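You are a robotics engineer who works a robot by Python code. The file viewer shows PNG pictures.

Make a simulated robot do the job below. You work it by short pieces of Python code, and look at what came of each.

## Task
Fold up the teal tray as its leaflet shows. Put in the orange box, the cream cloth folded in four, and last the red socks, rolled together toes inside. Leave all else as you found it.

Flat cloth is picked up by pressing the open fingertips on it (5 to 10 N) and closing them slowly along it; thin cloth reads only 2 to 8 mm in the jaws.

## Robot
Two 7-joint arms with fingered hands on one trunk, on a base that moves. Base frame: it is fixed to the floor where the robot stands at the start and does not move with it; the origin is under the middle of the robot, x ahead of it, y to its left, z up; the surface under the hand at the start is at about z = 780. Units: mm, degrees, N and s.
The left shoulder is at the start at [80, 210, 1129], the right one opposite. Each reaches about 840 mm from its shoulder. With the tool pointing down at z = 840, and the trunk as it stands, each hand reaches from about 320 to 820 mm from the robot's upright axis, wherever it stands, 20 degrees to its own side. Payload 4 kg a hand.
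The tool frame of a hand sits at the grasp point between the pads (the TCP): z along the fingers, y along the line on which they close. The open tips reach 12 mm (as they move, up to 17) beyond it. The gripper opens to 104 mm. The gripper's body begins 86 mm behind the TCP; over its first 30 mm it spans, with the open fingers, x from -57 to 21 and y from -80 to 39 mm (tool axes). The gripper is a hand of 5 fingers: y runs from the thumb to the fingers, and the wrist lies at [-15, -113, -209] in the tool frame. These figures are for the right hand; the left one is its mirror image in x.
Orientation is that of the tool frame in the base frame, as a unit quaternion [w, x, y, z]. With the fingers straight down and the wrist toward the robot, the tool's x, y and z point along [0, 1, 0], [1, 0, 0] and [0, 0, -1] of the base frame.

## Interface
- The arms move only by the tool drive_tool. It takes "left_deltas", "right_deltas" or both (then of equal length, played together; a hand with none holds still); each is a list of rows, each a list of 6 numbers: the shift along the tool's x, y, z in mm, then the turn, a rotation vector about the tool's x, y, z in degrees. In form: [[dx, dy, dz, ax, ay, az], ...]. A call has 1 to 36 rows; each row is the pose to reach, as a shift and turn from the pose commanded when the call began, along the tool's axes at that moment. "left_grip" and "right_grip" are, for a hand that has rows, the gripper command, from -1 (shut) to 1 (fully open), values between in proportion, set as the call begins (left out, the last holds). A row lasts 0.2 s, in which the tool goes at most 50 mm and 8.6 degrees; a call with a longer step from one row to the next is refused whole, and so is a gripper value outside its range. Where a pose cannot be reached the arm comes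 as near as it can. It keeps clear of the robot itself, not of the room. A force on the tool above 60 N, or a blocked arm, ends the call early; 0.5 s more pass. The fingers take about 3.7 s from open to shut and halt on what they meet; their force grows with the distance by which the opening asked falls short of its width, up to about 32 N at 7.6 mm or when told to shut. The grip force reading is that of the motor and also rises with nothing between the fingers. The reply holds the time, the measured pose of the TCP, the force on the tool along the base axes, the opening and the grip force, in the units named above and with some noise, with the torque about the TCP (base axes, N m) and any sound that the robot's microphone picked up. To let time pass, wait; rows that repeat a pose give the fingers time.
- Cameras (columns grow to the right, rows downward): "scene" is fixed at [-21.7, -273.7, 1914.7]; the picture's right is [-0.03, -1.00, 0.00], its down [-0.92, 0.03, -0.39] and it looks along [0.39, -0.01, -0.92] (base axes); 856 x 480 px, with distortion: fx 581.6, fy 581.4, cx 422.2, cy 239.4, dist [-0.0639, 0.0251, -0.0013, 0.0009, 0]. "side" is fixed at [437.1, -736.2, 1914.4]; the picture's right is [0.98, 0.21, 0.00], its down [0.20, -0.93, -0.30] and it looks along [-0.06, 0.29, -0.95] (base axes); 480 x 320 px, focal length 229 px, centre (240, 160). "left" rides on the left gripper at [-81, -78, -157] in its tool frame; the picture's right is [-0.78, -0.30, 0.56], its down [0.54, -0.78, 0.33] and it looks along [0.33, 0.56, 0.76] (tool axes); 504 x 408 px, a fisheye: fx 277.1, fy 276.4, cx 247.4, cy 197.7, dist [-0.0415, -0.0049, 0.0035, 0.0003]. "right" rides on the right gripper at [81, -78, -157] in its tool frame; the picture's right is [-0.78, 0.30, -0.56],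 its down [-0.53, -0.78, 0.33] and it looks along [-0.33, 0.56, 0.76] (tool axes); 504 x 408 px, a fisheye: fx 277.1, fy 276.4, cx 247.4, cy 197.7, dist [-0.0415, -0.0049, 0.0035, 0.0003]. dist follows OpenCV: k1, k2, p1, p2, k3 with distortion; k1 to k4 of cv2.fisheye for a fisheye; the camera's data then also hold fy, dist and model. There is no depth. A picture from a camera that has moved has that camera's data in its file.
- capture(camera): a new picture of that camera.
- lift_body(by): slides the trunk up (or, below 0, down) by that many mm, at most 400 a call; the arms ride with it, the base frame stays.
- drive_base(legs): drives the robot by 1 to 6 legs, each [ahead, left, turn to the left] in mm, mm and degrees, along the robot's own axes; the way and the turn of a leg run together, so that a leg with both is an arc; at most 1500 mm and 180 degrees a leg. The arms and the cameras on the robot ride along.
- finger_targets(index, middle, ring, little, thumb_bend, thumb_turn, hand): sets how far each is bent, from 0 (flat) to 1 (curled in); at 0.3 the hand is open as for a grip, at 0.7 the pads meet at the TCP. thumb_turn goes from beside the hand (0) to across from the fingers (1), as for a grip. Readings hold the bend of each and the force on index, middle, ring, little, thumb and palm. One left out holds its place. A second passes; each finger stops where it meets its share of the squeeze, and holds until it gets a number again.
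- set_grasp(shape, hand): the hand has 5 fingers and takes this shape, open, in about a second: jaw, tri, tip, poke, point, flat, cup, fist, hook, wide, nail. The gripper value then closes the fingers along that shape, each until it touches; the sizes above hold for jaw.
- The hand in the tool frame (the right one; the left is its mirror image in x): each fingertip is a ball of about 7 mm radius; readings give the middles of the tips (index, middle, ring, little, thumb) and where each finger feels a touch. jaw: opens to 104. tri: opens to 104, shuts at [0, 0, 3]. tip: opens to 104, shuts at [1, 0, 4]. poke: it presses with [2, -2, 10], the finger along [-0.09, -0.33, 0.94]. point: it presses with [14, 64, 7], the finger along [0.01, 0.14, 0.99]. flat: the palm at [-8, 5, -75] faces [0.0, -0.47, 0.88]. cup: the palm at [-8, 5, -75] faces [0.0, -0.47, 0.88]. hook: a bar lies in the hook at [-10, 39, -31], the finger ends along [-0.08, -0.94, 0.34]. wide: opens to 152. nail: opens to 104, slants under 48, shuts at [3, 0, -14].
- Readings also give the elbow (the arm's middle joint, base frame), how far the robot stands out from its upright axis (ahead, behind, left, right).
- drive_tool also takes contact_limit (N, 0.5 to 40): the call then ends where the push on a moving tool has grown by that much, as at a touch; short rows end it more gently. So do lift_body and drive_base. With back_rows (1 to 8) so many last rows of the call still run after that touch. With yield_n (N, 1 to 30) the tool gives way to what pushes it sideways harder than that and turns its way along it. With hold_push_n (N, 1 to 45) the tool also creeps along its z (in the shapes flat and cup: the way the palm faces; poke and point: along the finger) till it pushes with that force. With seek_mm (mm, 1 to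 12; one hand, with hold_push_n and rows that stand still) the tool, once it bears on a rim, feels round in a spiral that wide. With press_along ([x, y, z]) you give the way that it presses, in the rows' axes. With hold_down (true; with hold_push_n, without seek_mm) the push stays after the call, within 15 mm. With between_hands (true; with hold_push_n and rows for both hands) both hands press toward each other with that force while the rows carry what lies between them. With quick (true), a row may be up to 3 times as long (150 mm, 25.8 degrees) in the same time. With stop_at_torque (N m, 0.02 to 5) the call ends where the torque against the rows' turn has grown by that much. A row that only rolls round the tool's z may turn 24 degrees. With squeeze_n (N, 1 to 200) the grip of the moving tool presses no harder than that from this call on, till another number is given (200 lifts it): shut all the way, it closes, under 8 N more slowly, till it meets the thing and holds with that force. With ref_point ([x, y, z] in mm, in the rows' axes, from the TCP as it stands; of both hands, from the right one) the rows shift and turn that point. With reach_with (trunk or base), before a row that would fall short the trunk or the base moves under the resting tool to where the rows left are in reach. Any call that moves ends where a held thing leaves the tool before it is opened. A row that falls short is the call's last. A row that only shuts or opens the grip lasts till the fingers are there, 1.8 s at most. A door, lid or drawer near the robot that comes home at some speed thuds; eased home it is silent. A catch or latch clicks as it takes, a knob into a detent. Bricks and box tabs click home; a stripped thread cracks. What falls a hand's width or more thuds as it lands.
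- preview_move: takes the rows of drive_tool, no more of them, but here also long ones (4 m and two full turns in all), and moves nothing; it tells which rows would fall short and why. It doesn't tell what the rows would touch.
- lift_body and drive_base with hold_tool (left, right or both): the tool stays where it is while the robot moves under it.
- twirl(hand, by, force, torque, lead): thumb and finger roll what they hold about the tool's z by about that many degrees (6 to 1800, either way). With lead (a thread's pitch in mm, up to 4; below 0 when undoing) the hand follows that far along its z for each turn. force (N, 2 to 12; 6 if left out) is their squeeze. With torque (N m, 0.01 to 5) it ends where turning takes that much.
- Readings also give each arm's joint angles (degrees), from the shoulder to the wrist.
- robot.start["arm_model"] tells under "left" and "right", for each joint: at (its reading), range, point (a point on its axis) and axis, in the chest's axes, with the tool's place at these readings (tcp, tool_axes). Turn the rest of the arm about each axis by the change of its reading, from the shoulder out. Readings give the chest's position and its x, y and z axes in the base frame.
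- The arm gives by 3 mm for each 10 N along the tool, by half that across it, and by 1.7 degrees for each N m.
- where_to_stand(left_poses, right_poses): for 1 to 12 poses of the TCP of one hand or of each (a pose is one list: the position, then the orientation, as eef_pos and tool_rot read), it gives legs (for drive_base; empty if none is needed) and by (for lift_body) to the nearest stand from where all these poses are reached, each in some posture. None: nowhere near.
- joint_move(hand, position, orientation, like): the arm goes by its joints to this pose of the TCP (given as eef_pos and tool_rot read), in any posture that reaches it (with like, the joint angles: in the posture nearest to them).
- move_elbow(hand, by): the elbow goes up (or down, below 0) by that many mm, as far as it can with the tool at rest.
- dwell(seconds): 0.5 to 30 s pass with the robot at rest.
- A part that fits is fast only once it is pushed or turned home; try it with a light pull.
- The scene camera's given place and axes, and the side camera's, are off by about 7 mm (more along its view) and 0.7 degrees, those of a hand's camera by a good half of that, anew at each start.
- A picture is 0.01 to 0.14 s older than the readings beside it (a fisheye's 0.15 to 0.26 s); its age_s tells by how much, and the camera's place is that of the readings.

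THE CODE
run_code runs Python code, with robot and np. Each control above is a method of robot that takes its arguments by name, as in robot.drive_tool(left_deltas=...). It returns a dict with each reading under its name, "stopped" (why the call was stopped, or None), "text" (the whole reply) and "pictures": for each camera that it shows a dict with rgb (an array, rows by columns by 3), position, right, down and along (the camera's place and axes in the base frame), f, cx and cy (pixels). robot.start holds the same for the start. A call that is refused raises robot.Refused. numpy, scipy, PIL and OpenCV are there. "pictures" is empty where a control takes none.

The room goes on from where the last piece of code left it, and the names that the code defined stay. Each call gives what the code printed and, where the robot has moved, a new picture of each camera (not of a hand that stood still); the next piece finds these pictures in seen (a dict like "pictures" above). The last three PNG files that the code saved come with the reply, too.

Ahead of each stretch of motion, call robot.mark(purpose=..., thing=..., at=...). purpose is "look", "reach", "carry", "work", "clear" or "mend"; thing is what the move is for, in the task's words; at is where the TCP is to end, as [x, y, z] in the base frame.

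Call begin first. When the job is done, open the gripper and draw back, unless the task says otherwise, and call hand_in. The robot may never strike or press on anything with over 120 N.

Request:
begin()

```text
The code runs in /workdir/runs/start0.
t: 0.0
left_eef_pos: [524.8, 4.9, 1002.9]
left_tool_rot: [-0.001, 0.707, 0.708, -0.001]
left_ft_force: [0.0, 0.0, 0.0]
left_wrist_torque: [0.0, 0.0, 0.0]
left_finger_gap: 103.6
left_grip_force: 0.0
left_shape: jaw
left_bend: [0.3, 0.3, 0.3, 0.3, 0.3, 0.97]
left_finger forces: [0.0, 0.0, 0.0, 0.1, 0.1, 0.1]
left_fingertips: [[-6.5, 57.9, 2.9], [11.1, 59.3, 4.9], [27.4, 59.9, 0.2], [42.5, 56.9, -18.8], [0.4, -58.9, 1.9]]
left_joint angles: [-58.5, 66.3, 41.0, 91.9, -52.3, -98.1, -6.2]
left_elbow: [209.0, -26.0, 995.0]
right_eef_pos: [305.8, -630.6, 892.5]
right_tool_rot: [-0.001, 0.707, 0.707, 0.0]
right_ft_force: [0.0, 0.0, 0.0]
right_wrist_torque: [0.0, 0.0, 0.0]
right_finger_gap: 103.6
right_grip_force: 0.1
right_shape: jaw
right_bend: [0.3, 0.3, 0.3, 0.3, 0.3, 0.97]
right_finger forces: [0.0, 0.0, 0.2, 0.0, 0.1, 0.0]
right_fingertips: [[6.5, 57.5, 3.5], [-10.7, 58.8, 3.7], [-27.9, 58.9, 0.3], [-43.5, 56.9, -19.7], [-0.9, -59.3, 2.3]]
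right_joint angles: [88.8, 50.7, -21.6, 76.0, 53.3, -102.1, -50.2]
right_elbow: [77.0, -430.0, 924.0]
trunk travel left (down, up): [-504.0, 336.0]
robot x, y, heading: [0.6, 2.6, -0.2]
stands out: [600.0, 270.0, 300.0, 700.0]
chest position: [2.1, -2.4, 1128.9]
chest axes: [[1.0, 0.0, -0.0019], [0.0, 1.0, 0.0021], [0.0019, -0.0021, 1.0]]
at 0 s; pictures: scene, right, left, side
```

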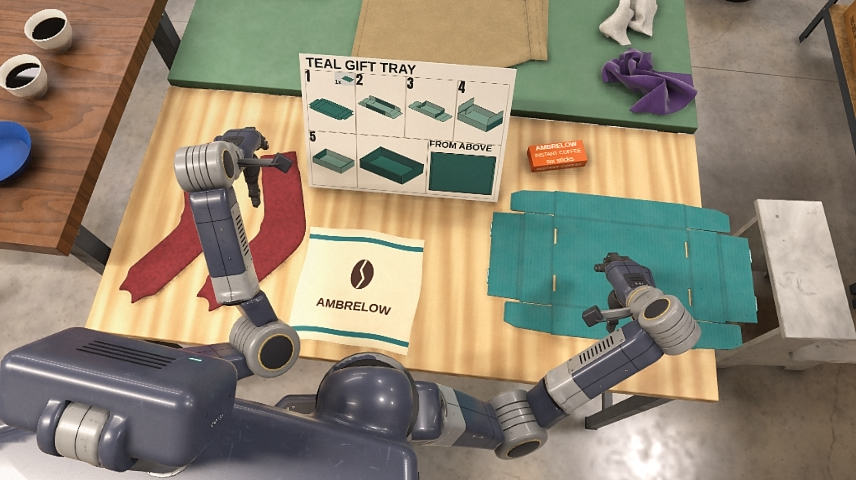

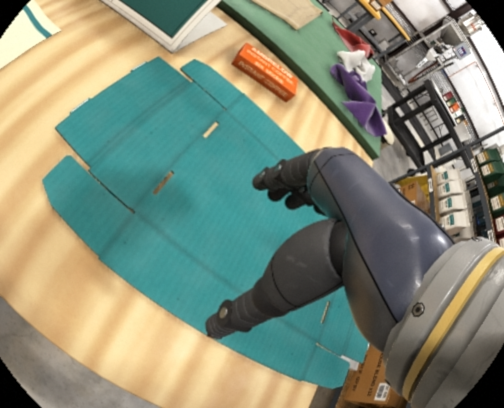

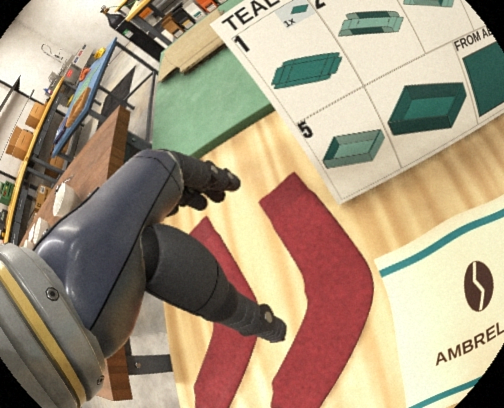

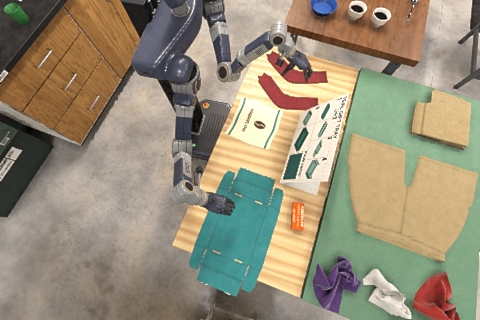

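```python
from PIL import Image
import cv2, os
print(robot.start.keys())
P=robot.start['pictures']
for k,v in P.items():
    print(k,{a:(b if a!='rgb' else b.shape) for a,b in v.items()})
def crop(img,x0,y0,x1,y1,s,name):
    im=Image.fromarray(img[y0:y1,x0:x1]).resize((int((x1-x0)*s),int((y1-y0)*s)),Image.LANCZOS); im.save(name)
crop(P['scene']['rgb'],290,45,530,210,5,'leaf.png')
crop(P['scene']['rgb'],470,130,790,370,4,'tray.png')
crop(P['left']['rgb'],200,0,504,210,4,'leaf2.png')
print(robot.start['arm_model'])
```

```text
dict_keys(['stopped', 'text', 't', 'left_eef_pos', 'left_tool_rot', 'left_ft_force', 'left_wrist_torque', 'left_finger_gap', 'left_grip_force', 'left_shape', 'left_bend', 'left_finger forces', 'left_fingertips', 'left_joint angles', 'left_elbow', 'right_eef_pos', 'right_tool_rot', 'right_ft_force', 'right_wrist_torque', 'right_finger_gap', 'right_grip_force', 'right_shape', 'right_bend', 'right_finger forces', 'right_fingertips', 'right_joint angles', 'right_elbow', 'trunk travel left (down, up)', 'robot x, y, heading', 'stands out', 'chest position', 'chest axes', 'pictures', 'arm_model'])
scene {'position': array([ -21.7, -273.7, 1914.7]), 'right': array([-0.0272, -0.9996,  0.    ]), 'down': array([-0.9198,  0.0251, -0.3915]), 'along': array([ 0.3914, -0.0107, -0.9202]), 'f': 581.6, 'cx': 422.2, 'cy': 239.4, 'fy': 581.4, 'dist': array([-0.0639,  0.0251, -0.0013,  0.0009,  0.    ]), 'model': 'radial', 'age_s': 0.023, 'rgb': (480, 856, 3)}
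right {'position': array([ 228.1, -549.8, 1049.9]), 'right': array([ 0.2969, -0.7762,  0.5561]), 'down': array([-0.777 , -0.535 , -0.3319]), 'along': array([ 0.5551, -0.3336, -0.762 ]), 'f': 277.1, 'cx': 247.4, 'cy': 197.7, 'fy': 276.4, 'dist': array([-0.0415, -0.0049,  0.0035,  0.0003]), 'model': 'fisheye', 'age_s': 0.215, 'rgb': (408, 504, 3)}
left {'position': array([ 447.3,  -75.5, 1160.6]), 'right': array([-0.2962, -0.7776, -0.5547]), 'down': array([-0.7787,  0.5329, -0.3311]), 'along': array([ 0.5531,  0.3339, -0.7633]), 'f': 277.1, 'cx': 247.4, 'cy': 197.7, 'fy': 276.4, 'dist': array([-0.0415, -0.0049,  0.0035,  0.0003]), 'model': 'fisheye', 'age_s': 0.215, 'rgb': (408, 504, 3)}
side {'position': array([ 437.1, -736.2, 1914.4]), 'right': array([0.9775, 0.2109, 0.    ]), 'down': array([ 0.2011, -0.9323, -0.3006]), 'along': array([-0.0634,  0.2938, -0.9538]), 'f': 228.7, 'cx': 240.0, 'cy': 160.0, 'age_s': 0.029, 'rgb': (320, 480, 3)}
{'left': {'at': [-58.51, 66.28, 40.99, 91.88, -52.26, -98.11, -6.19], 'range': [[-107.0, 107.0], [-66.0, 124.0], [-147.0, 147.0], [2.0, 147.0], [-164.0, 164.0], [-115.0, 115.0], [-172.0, 172.0]], 'point': [[77.8, 212.6, 69.8], [77.9, 212.4, -0.2], [121.0, 142.1, -36.2], [207.3, -23.8, -134.0], [264.5, 2.5, -58.8], [407.4, 25.1, 85.1], [449.6, 24.8, 29.2]], 'axis': [[-0.0019, 0.0021, 1.0], [-0.8527, -0.5224, -0.0005], [-0.479, 0.7815, 0.3997], [-0.5069, -0.618, 0.6009], [-0.7005, -0.1108, -0.705], [0.0869, -0.9938, 0.0699], [-0.6024, 0.0034, 0.7982]], 'slides': [False, False, False, False, False, False, False], 'tcp': [521.0, 9.1, -124.0], 'tool_axes': [[-0.0009, 1.0, -0.005], [1.0, 0.0009, 0.0008], [0.0008, -0.005, -1.0]]}, 'right': {'at': [88.82, 50.66, -21.61, 76.04, 53.32, -102.1, -50.22], 'range': [[-107.0, 107.0], [-66.0, 124.0], [-147.0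, 147.0], [2.0, 147.0], [-164.0, 164.0], [-115.0, 115.0], [-172.0, 172.0]], 'point': [[77.8, -207.4, 70.7], [77.9, -207.6, 0.7], [79.4, -277.3, -56.2], [75.4, -428.4, -203.4], [112.6, -488.1, -135.1], [188.5, -641.1, -23.5], [230.8, -641.3, -79.3]], 'axis': [[0.0019, -0.0021, -1.0], [-0.9998, -0.0205, -0.0018], [0.017, -0.7746, -0.6322], [-0.9253, -0.2519, 0.2837], [0.3719, -0.7499, 0.5472], [-0.6128, -0.6411, -0.462], [0.6039, -0.0027, -0.7971]], 'slides': [False, False, False, False, False, False, False], 'tcp': [302.5, -626.8, -232.5], 'tool_axes': [[0.0004, 1.0, -0.0031], [1.0, -0.0004, 0.0026], [0.0026, -0.0031, -1.0]]}}
at 0 s; pictures: leaf.png, tray.png, leaf2.png
```

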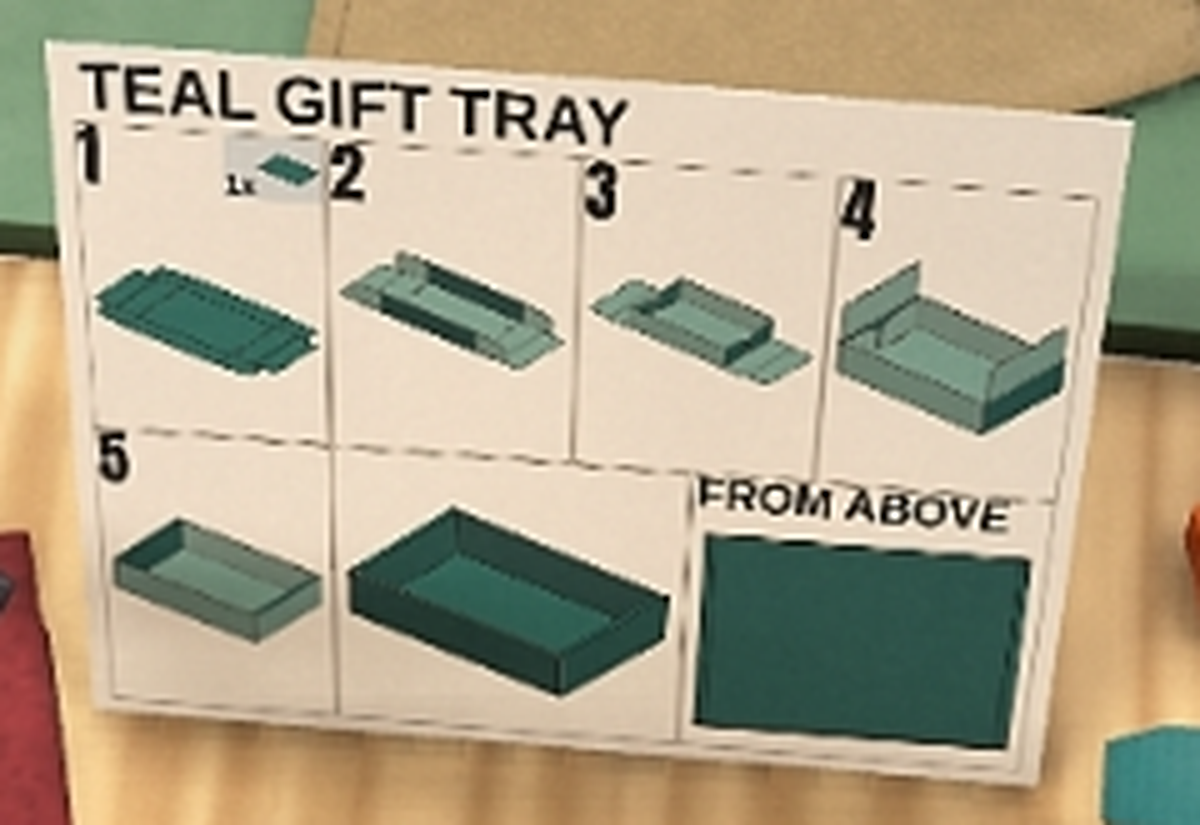

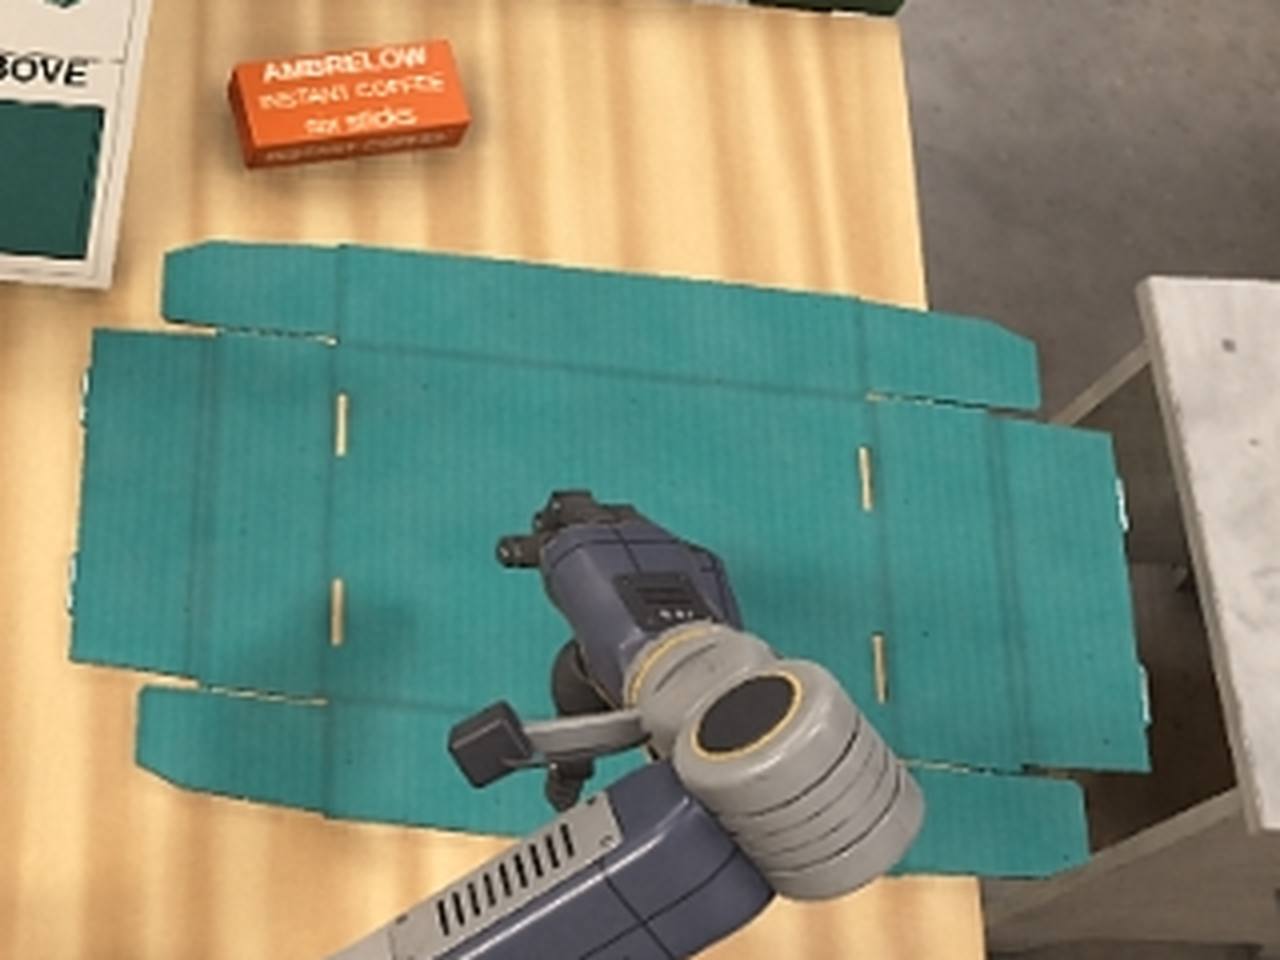

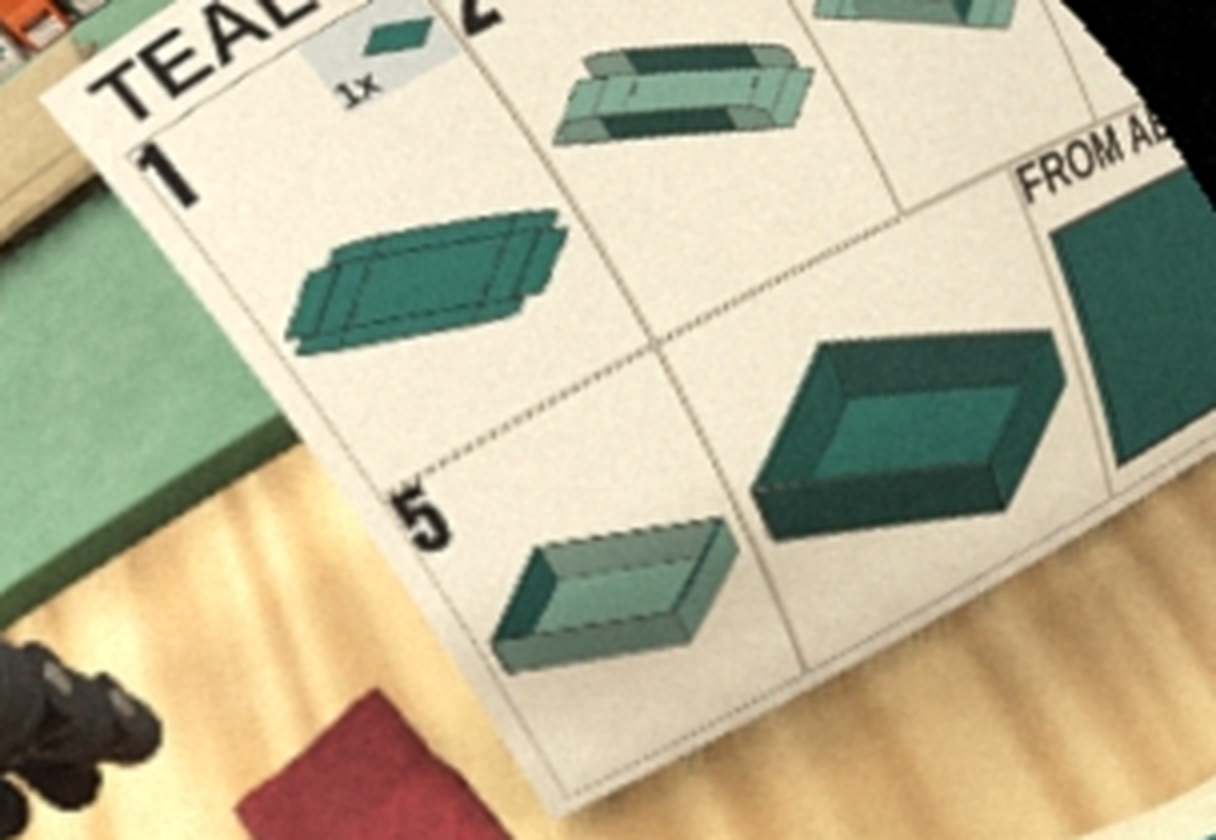

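```python
from scipy.spatial.transform import Rotation as Rot, Slerp
from PIL import ImageDraw
def camR(c): 
    R=np.array([c['right'],c['down'],c['along']],float)
    u,s,vt=np.linalg.svd(R); return u@vt
def project(c,pts):
    pts=np.atleast_2d(np.array(pts,float))
    q=(pts-np.array(c['position']))@camR(c).T
    fx=c['f'];fy=c.get('fy',fx)
    m=c.get('model')
    if m=='fisheye':
        r=np.hypot(q[:,0],q[:,1]); th=np.arctan2(r,q[:,2]); k=c['dist']
        td=th*(1+k[0]*th**2+k[1]*th**4+k[2]*th**6+k[3]*th**8)
        x=q[:,0]/np.maximum(r,1e-9)*td; y=q[:,1]/np.maximum(r,1e-9)*td
    else:
        x=q[:,0]/q[:,2]; y=q[:,1]/q[:,2]
        if m=='radial':
            k1,k2,p1,p2,k3=c['dist']; r2=x*x+y*y; f=1+k1*r2+k2*r2**2+k3*r2**3
            x,y=x*f+2*p1*x*y+p2*(r2+2*x*x), y*f+p1*(r2+2*y*y)+2*p2*x*y
    return np.stack([fx*x+c['cx'],fy*y+c['cy']],1)
def ray(c,u,v):
    fx=c['f'];fy=c.get('fy',fx); m=c.get('model')
    K=np.array([[fx,0,c['cx']],[0,fy,c['cy']],[0,0,1.]])
    if m=='fisheye':
        x=(u-c['cx'])/fx;y=(v-c['cy'])/fy; td=np.hypot(x,y); th=td; k=c['dist']
        for _ in range(30): th=td/(1+k[0]*th**2+k[1]*th**4+k[2]*th**6+k[3]*th**8)
        d=np.array([x/max(td,1e-9)*np.sin(th),y/max(td,1e-9)*np.sin(th),np.cos(th)])
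    elif m=='radial':
        p=cv2.undistortPoints(np.array([[[u,v]]],float),K,np.array(c['dist'],float))[0,0]; d=np.array([p[0],p[1],1])
    else: d=np.array([(u-c['cx'])/fx,(v-c['cy'])/fy,1])
    d=camR(c).T@d; return d/np.linalg.norm(d)
def onplane(c,u,v,z=780):
    d=ray(c,u,v); p=np.array(c['position'],float); return p+d*(z-p[2])/d[2]
def tri(obs):
    A=np.zeros((3,3));b=np.zeros(3)
    for c,u,v in obs:
        d=ray(c,u,v);M=np.eye(3)-np.outer(d,d);A+=M;b+=M@np.array(c['position'],float)
    p=np.linalg.solve(A,b)
    return p,[float(np.linalg.norm(np.cross(p-np.array(c['position']),ray(c,u,v)))) for c,u,v in obs]
def ortho(c,x0,x1,y0,y1,z=780,s=2,name=None,grid=50):
    # up = +x, left = +y
    W=int((y1-y0)*s);H=int((x1-x0)*s)
    yy,xx=np.meshgrid(y1-np.arange(W)/s,x1-np.arange(H)/s)
    pts=np.stack([xx.ravel(),yy.ravel(),np.full(xx.size,z)],1)
    uv=project(c,pts).astype(np.float32)
    im=cv2.remap(c['rgb'],uv[:,0].reshape(H,W),uv[:,1].reshape(H,W),cv2.INTER_CUBIC)
    I=Image.fromarray(im)
    if grid:
        d=ImageDraw.Draw(I)
        for x in range(int(np.ceil(x0/grid))*grid,int(x1)+1,grid):
            d.text((2,(x1-x)*s-5),str(x),fill=(0,0,255))
            for y in range(int(np.ceil(y0/grid))*grid,int(y1)+1,grid):
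                px,py=(y1-y)*s,(x1-x)*s
                d.line([px-3,py,px+3,py],fill=(255,0,0));d.line([px,py-3,px,py+3],fill=(255,0,0))
        for y in range(int(np.ceil(y0/grid))*grid,int(y1)+1,grid):
            d.text(((y1-y)*s-12,2),str(y),fill=(0,0,255))
    if name: I.save(name)
    return im
def avgcap(cam,n=6):
    acc=None
    for i in range(n):
        r=robot.capture(camera=cam); c=r['pictures'][cam]
        acc=c['rgb'].astype(float) if acc is None else acc+c['rgb']
    c=dict(c); c['rgb']=(acc/n).round().astype(np.uint8); return c
S0=avgcap('scene',4); R0=avgcap('right',4); L0=avgcap('left',4); D0=avgcap('side',4)
ortho(S0,100,800,-1000,400,780,1,'o_all.png',100)
ortho(S0,150,650,-980,-380,780,2.2,'o_tray.png')
ortho(R0,150,650,-980,-380,780,2.2,'o_trayR.png')
```

```text
at 0 s; pictures: o_all.png, o_tray.png, o_trayR.png
```

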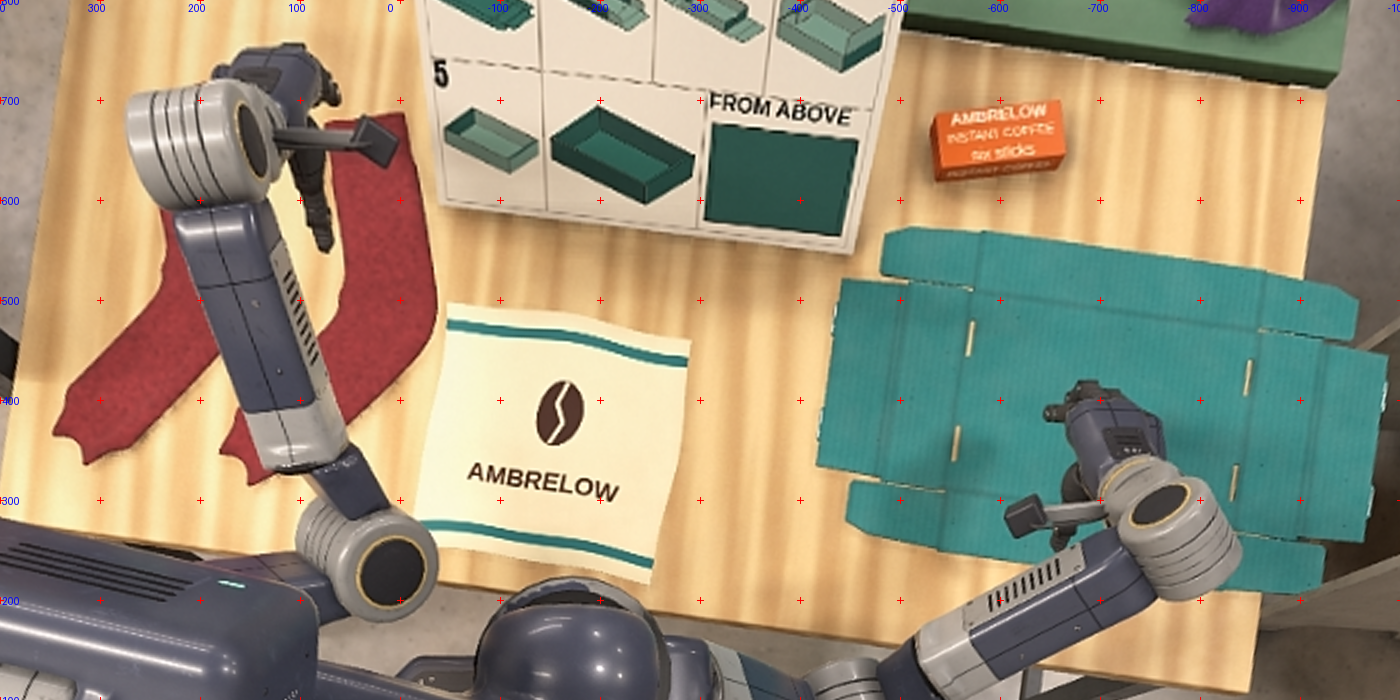

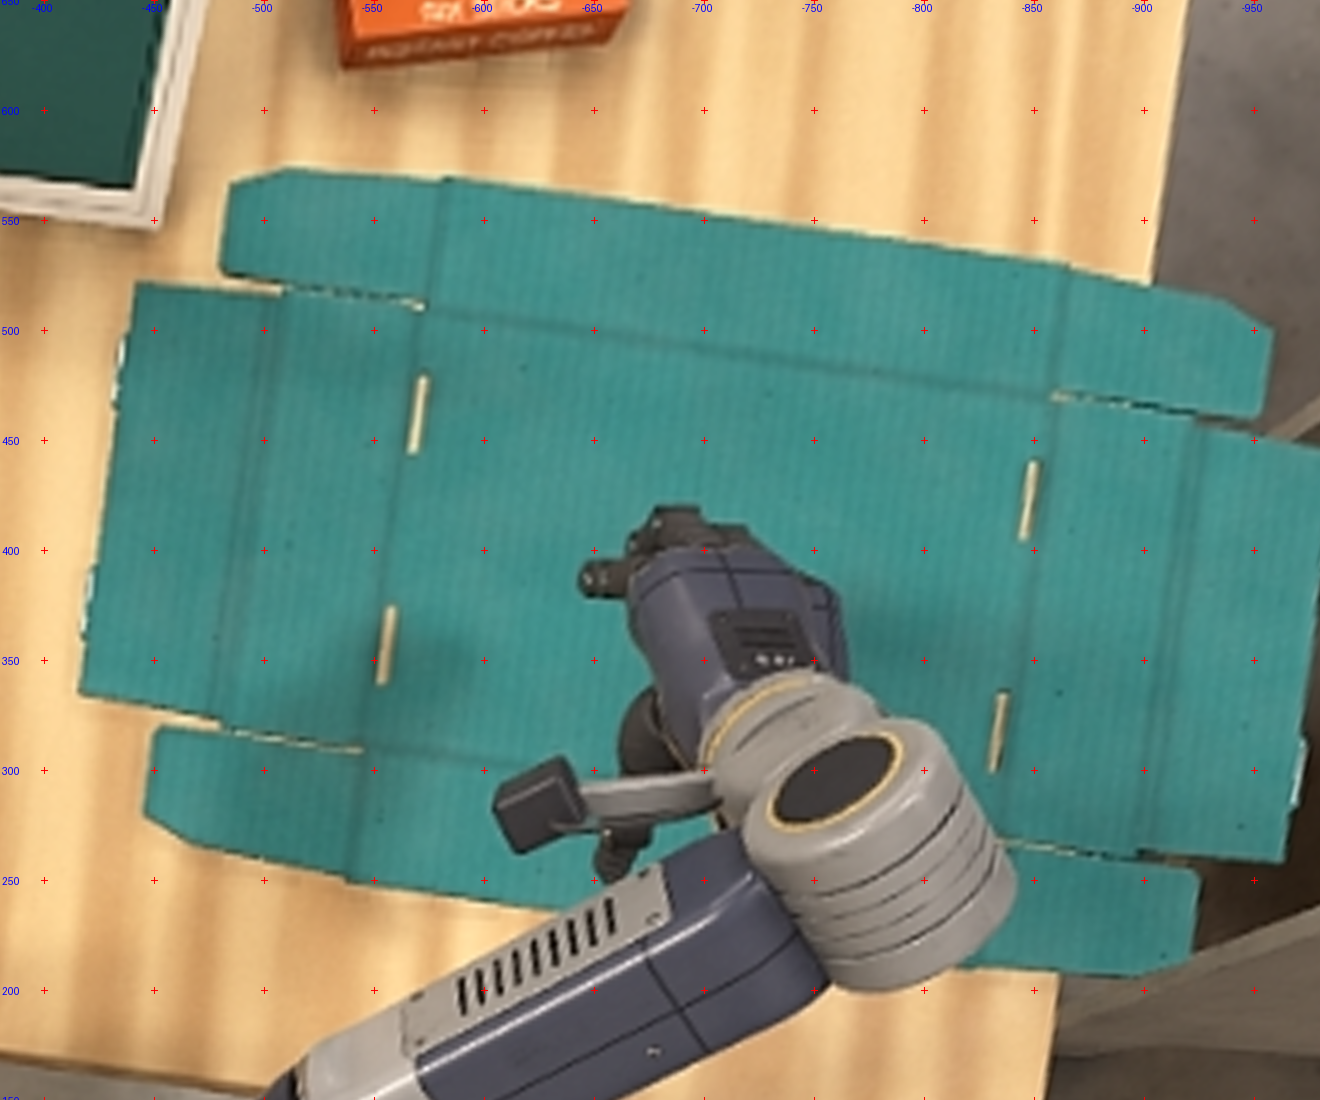

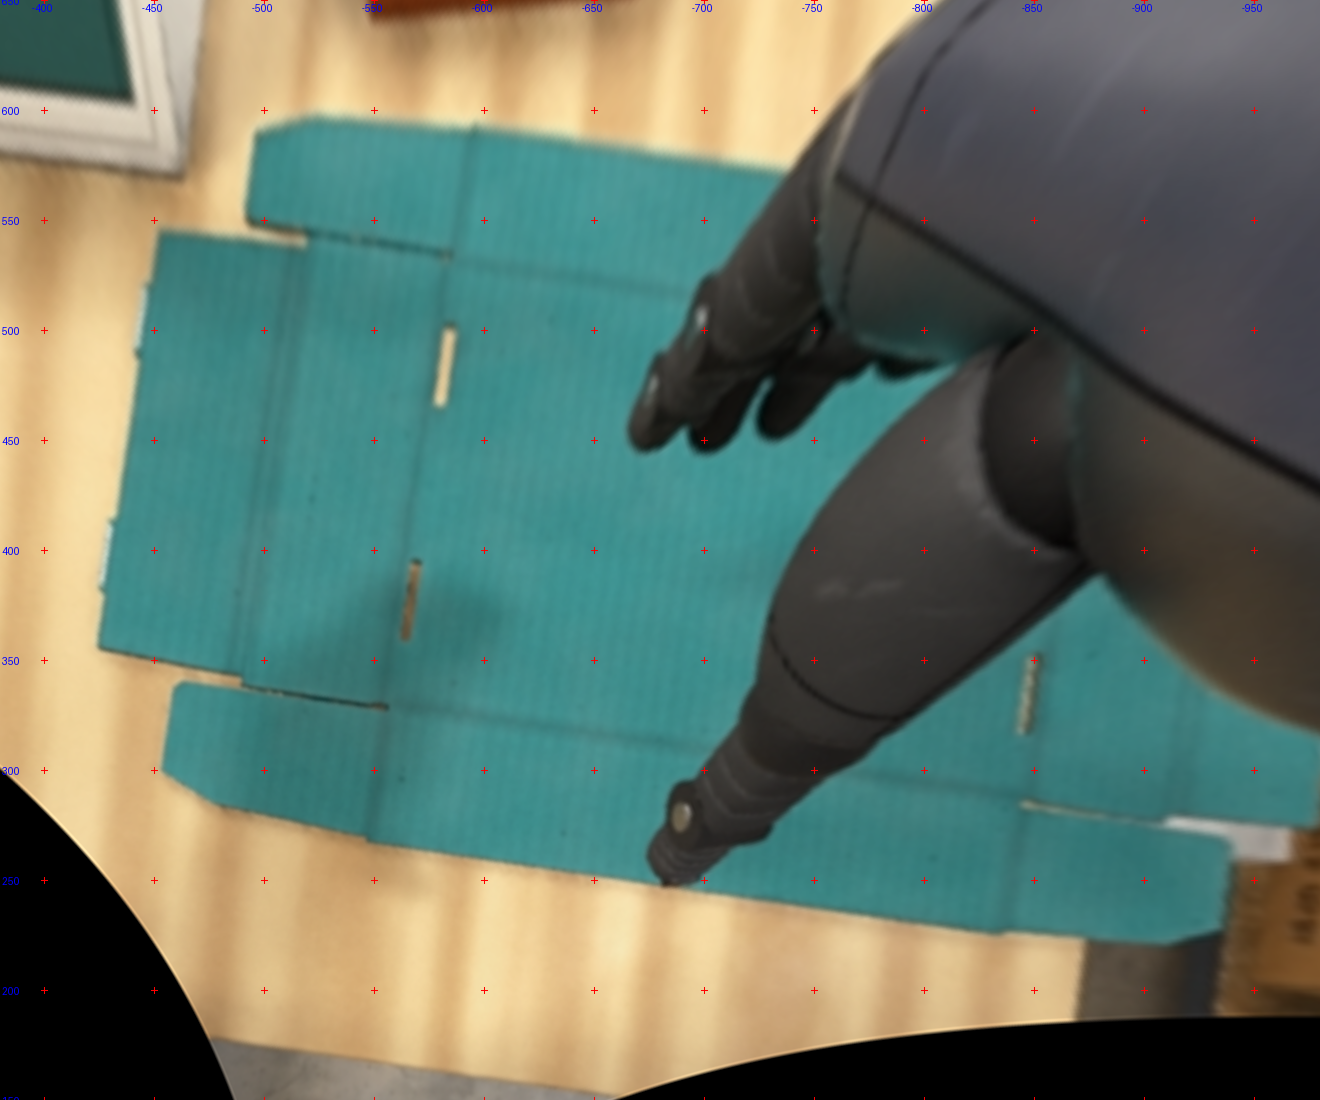

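```python
crop(D0['rgb'],100,0,380,320,4,'a.png')
crop(S0['rgb'],480,180,856,480,3.5,'b.png')
crop(R0['rgb'],20,30,320,280,4.5,'c.png')
```

```text
at 0 s; pictures: a.png, b.png, c.png
```

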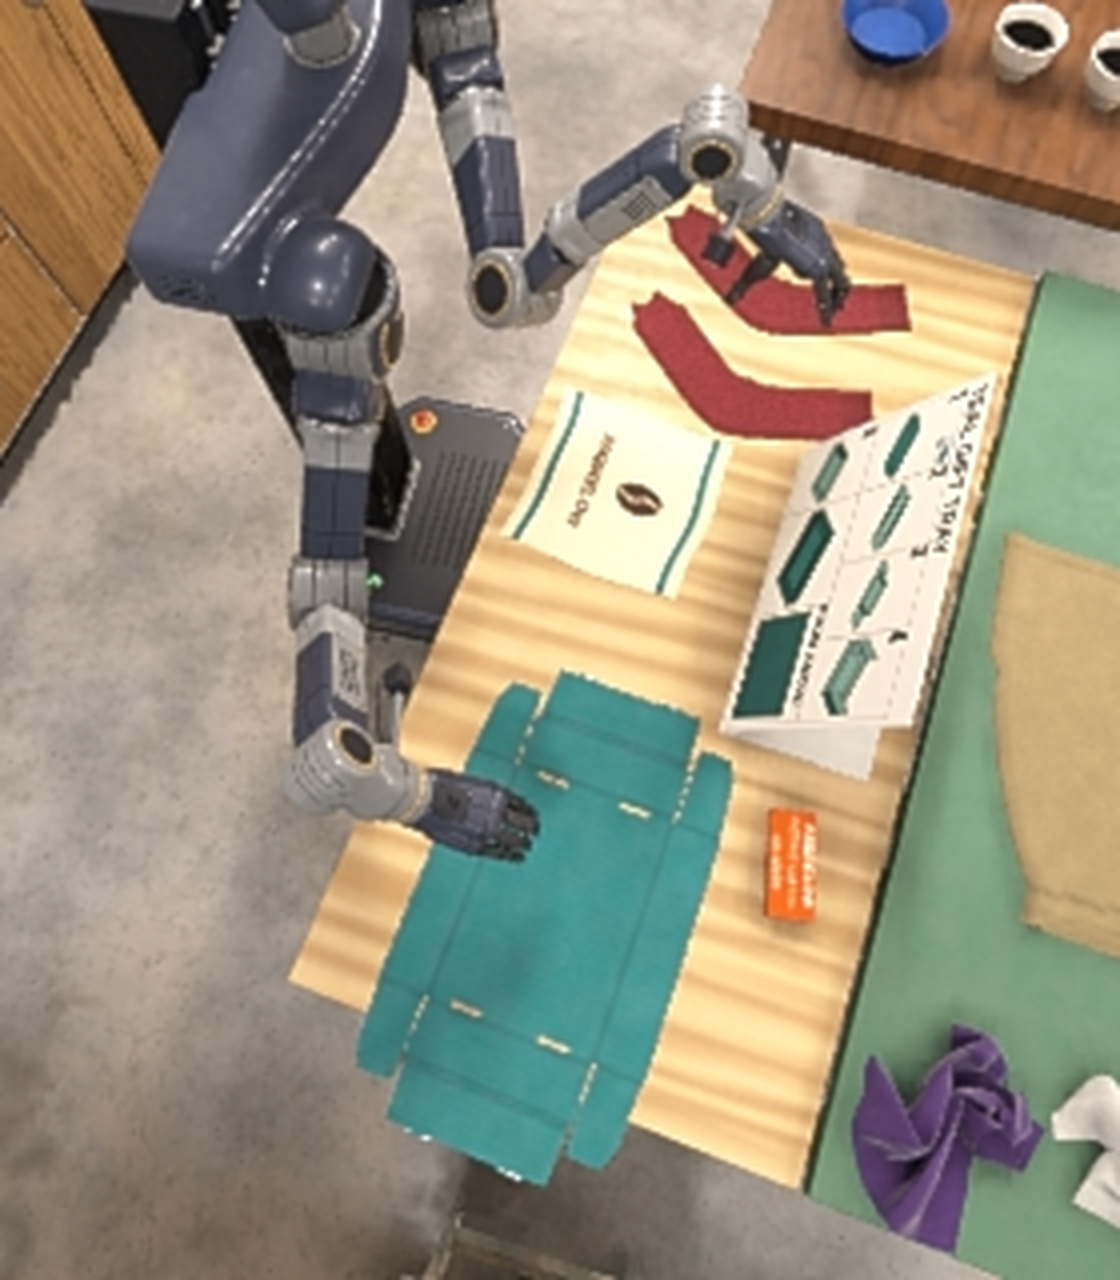

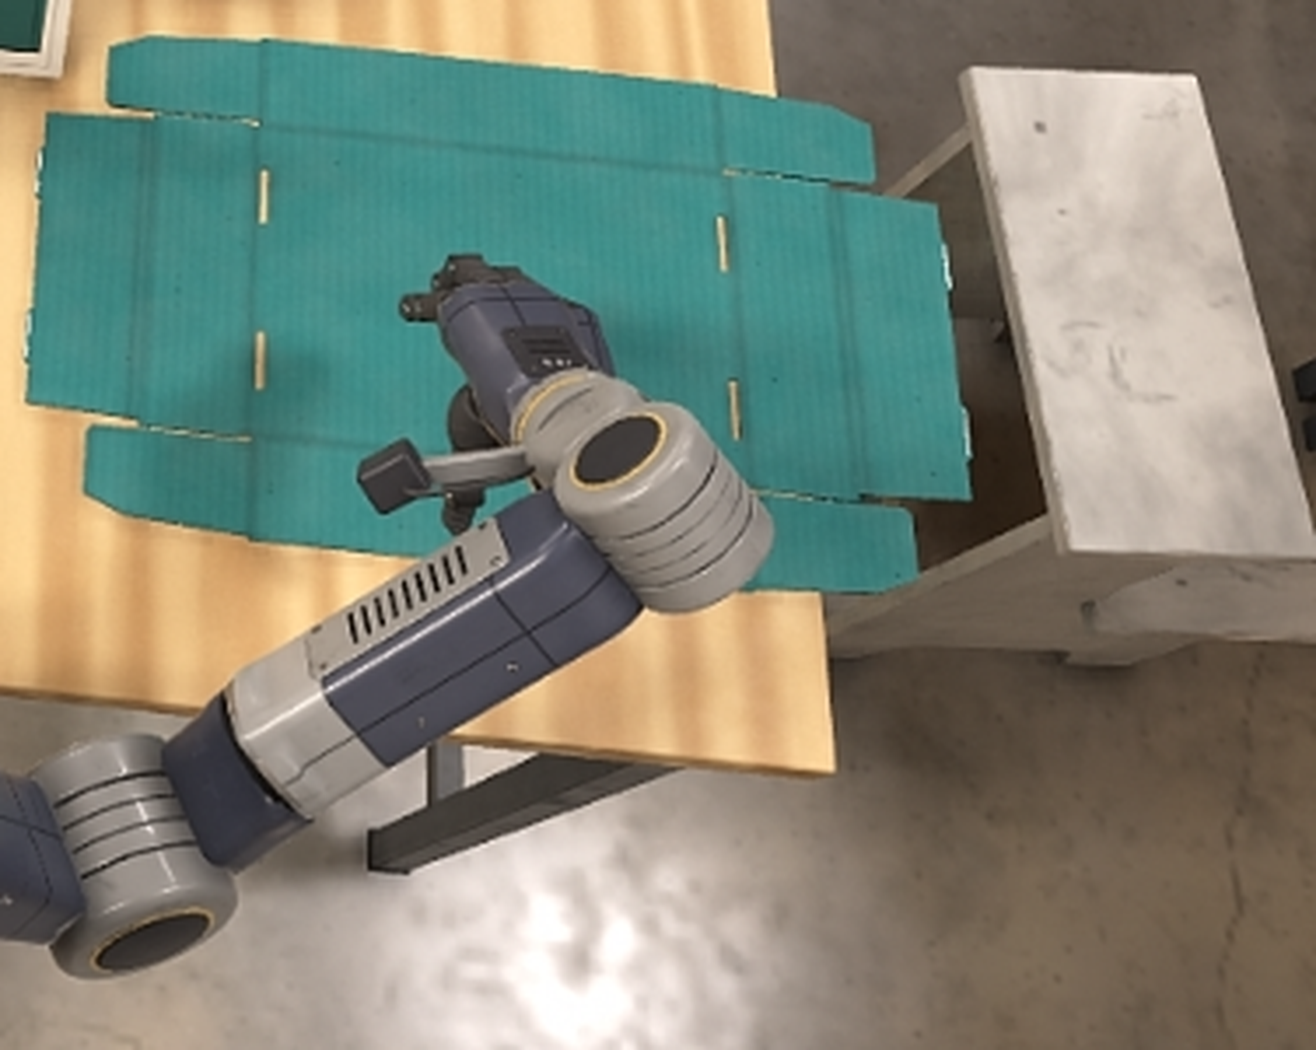

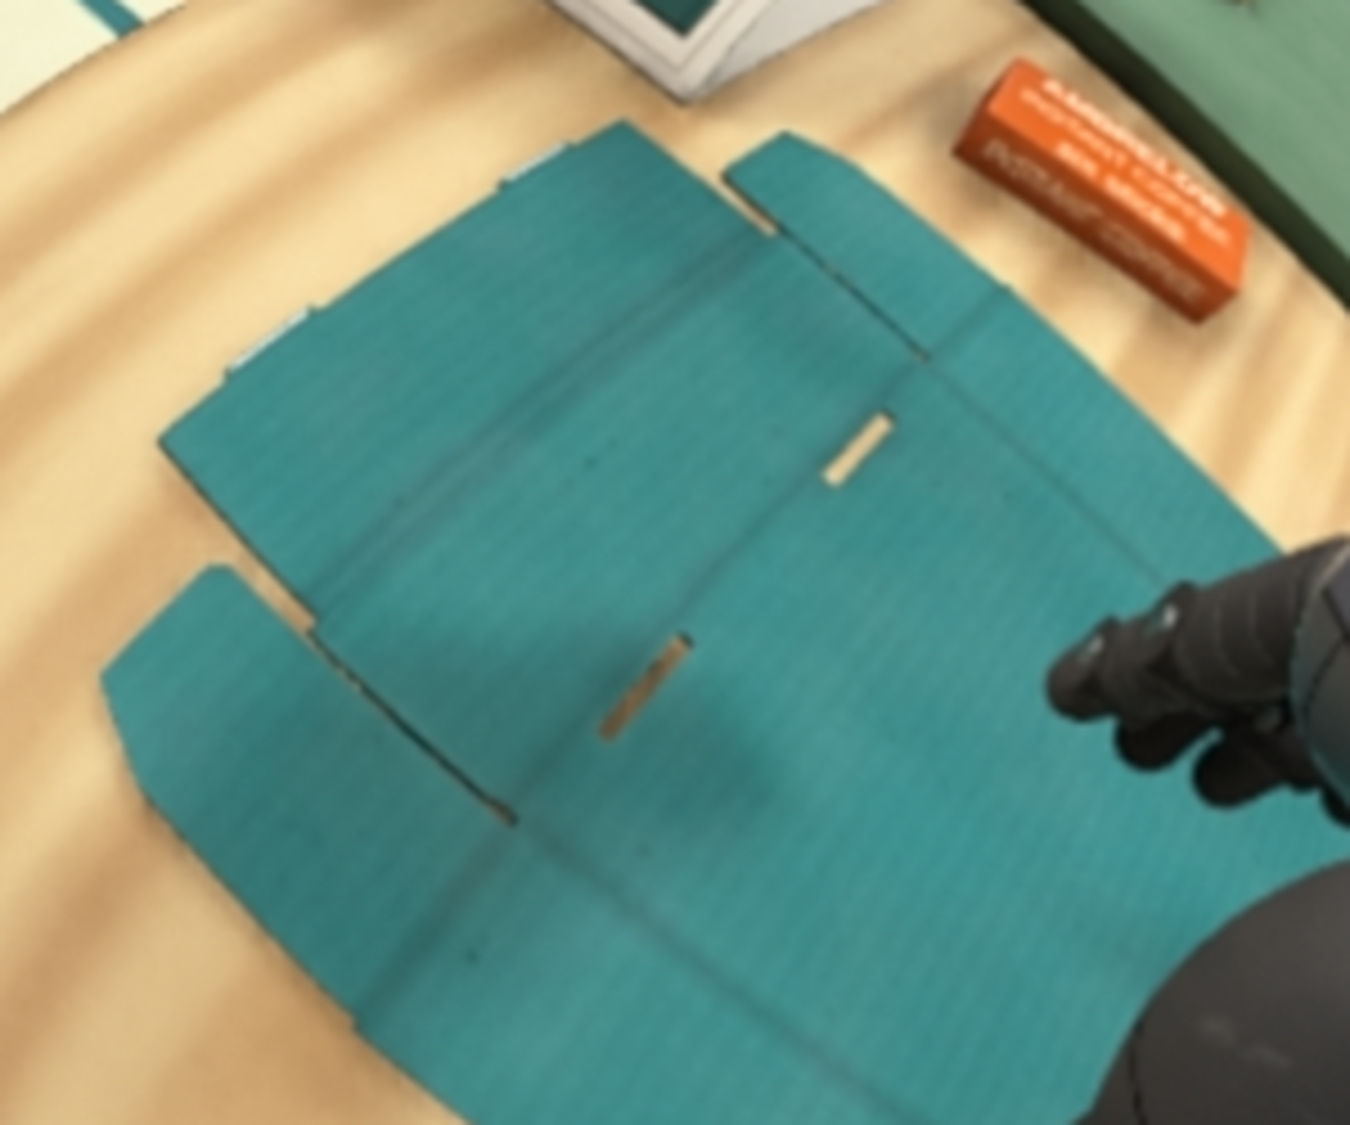

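```python
from scipy.optimize import least_squares
def gray(im): return cv2.cvtColor(im,cv2.COLOR_RGB2GRAY).astype(np.float32)
def patch(c,x,y,z,h,s=2):
    return ortho(c,x-h,x+h,y-h,y+h,z,s,None,0)
def match(cA,cB,x,y,z=782,h=20,search=32,s=2,guess=(0,0)):
    a=patch(cA,x,y,z,h,s).astype(np.float32); b=patch(cB,x+guess[0],y+guess[1],z,h+search,s).astype(np.float32)
    a=cv2.GaussianBlur(a,(0,0),1.5);b=cv2.GaussianBlur(b,(0,0),1.5)
    m=cv2.matchTemplate(b,a,cv2.TM_CCOEFF_NORMED); _,mx,_,loc=cv2.minMaxLoc(m)
    j,i=loc
    def sub(l,c,r): return 0 if (l-2*c+r)==0 else 0.5*(l-r)/(l-2*c+r)
    dj=sub(m[i,j-1],m[i,j],m[i,j+1]) if 0<j<m.shape[1]-1 else 0
    di=sub(m[i-1,j],m[i,j],m[i+1,j]) if 0<i<m.shape[0]-1 else 0
    return x+guess[0]+search-(i+di)/s, y+guess[1]+search-(j+dj)/s, mx
feats={'slotLF':(462,-570),'slotLN':(357,-555),'slotRN':(318,-834),'slotRF':(422,-848),'inLF':(522,-441),'inLN':(335,-416),'earLF':(566,-487),'earLN':(280,-446),'earRN':(215,-920),'earRNb':(255,-925),'inRN':(258,-963),'earRF':(500,-958),
 'clothFR':(460,-290),'clothFL':(497,-47),'clothNR':(217,-250),'bean':(387,-160),'sockA':(687,-4),'sockB':(684,66),'A':(325,-80),'W':(305,-205),'tabcorner':(108,-848)}
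res={}
for n,(x,y) in feats.items():
    for cn,c in (('R',R0),('L',L0),('D',D0)):
        uv=project(c,[[x,y,782]])[0]; H,W=c['rgb'].shape[:2]
        if not(12<uv[0]<W-12 and 12<uv[1]<H-12): continue
        r=match(S0,c,x,y,h=24)
        res[n,cn]=r
        print(n,cn,np.round([r[0]-x,r[1]-y,r[2]],2))
ortho(L0,150,800,-400,400,780,1.6,'a.png')
ortho(D0,50,800,-1050,400,780,1,'b.png',100)
```

```text
slotLF R [ 20.4  -12.44   0.96]
slotLF D [ 32.   -10.47   0.77]
slotLN R [ 19.15 -12.49   0.63]
slotLN D [32.   -9.21  0.77]
slotRN R [  5.4  -10.45   0.55]
slotRN D [ 31.07 -12.43   0.62]
slotRF R [28.07 26.99  0.25]
slotRF D [ 32.   -13.95   0.77]
inLF R [ 22.05 -11.65   0.98]
inLF D [ 32.   -10.43   0.93]
inLN R [19.8  -9.87  0.99]
inLN D [32.   -9.77  0.95]
earLF R [ 22.13 -12.61   0.99]
earLF D [ 32.   -10.42   0.95]
earLN R [19.25 -9.83  0.99]
earLN D [ 32.   -10.6    0.96]
earRN R [ 16.38 -14.     0.63]
earRN D [17.93 16.9   0.47]
earRNb R [ -1.99 -11.75   0.71]
earRNb D [-29.6  -29.06   0.62]
inRN R [-1.57 -1.18  0.8 ]
inRN D [-32.   -30.94   0.56]
earRF R [ 4.72 10.71  0.09]
earRF D [ 32.   -16.52   0.97]
clothFR R [ 21.76 -10.3    0.96]
clothFR D [32.   -9.87  0.84]
clothFL L [20.34 -3.07  0.99]
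clothFL D [32.   -4.46  0.86]
clothNR D [32.   -6.81  0.89]
bean L [18.02 -5.37  0.99]
bean D [32.   -6.19  0.79]
sockA L [25.96 -2.33  0.99]
sockA D [30.81 23.23  0.79]
sockB L [ 30.02 -32.     0.38]
sockB D [32.   -3.89  0.21]
A L [16.65 -3.74  0.98]
A D [ 30.8  -31.68   0.68]
W D [32.   -7.68  0.69]
tabcorner D [ 30.07 -10.51   0.92]
at 0 s; pictures: a.png, b.png
```

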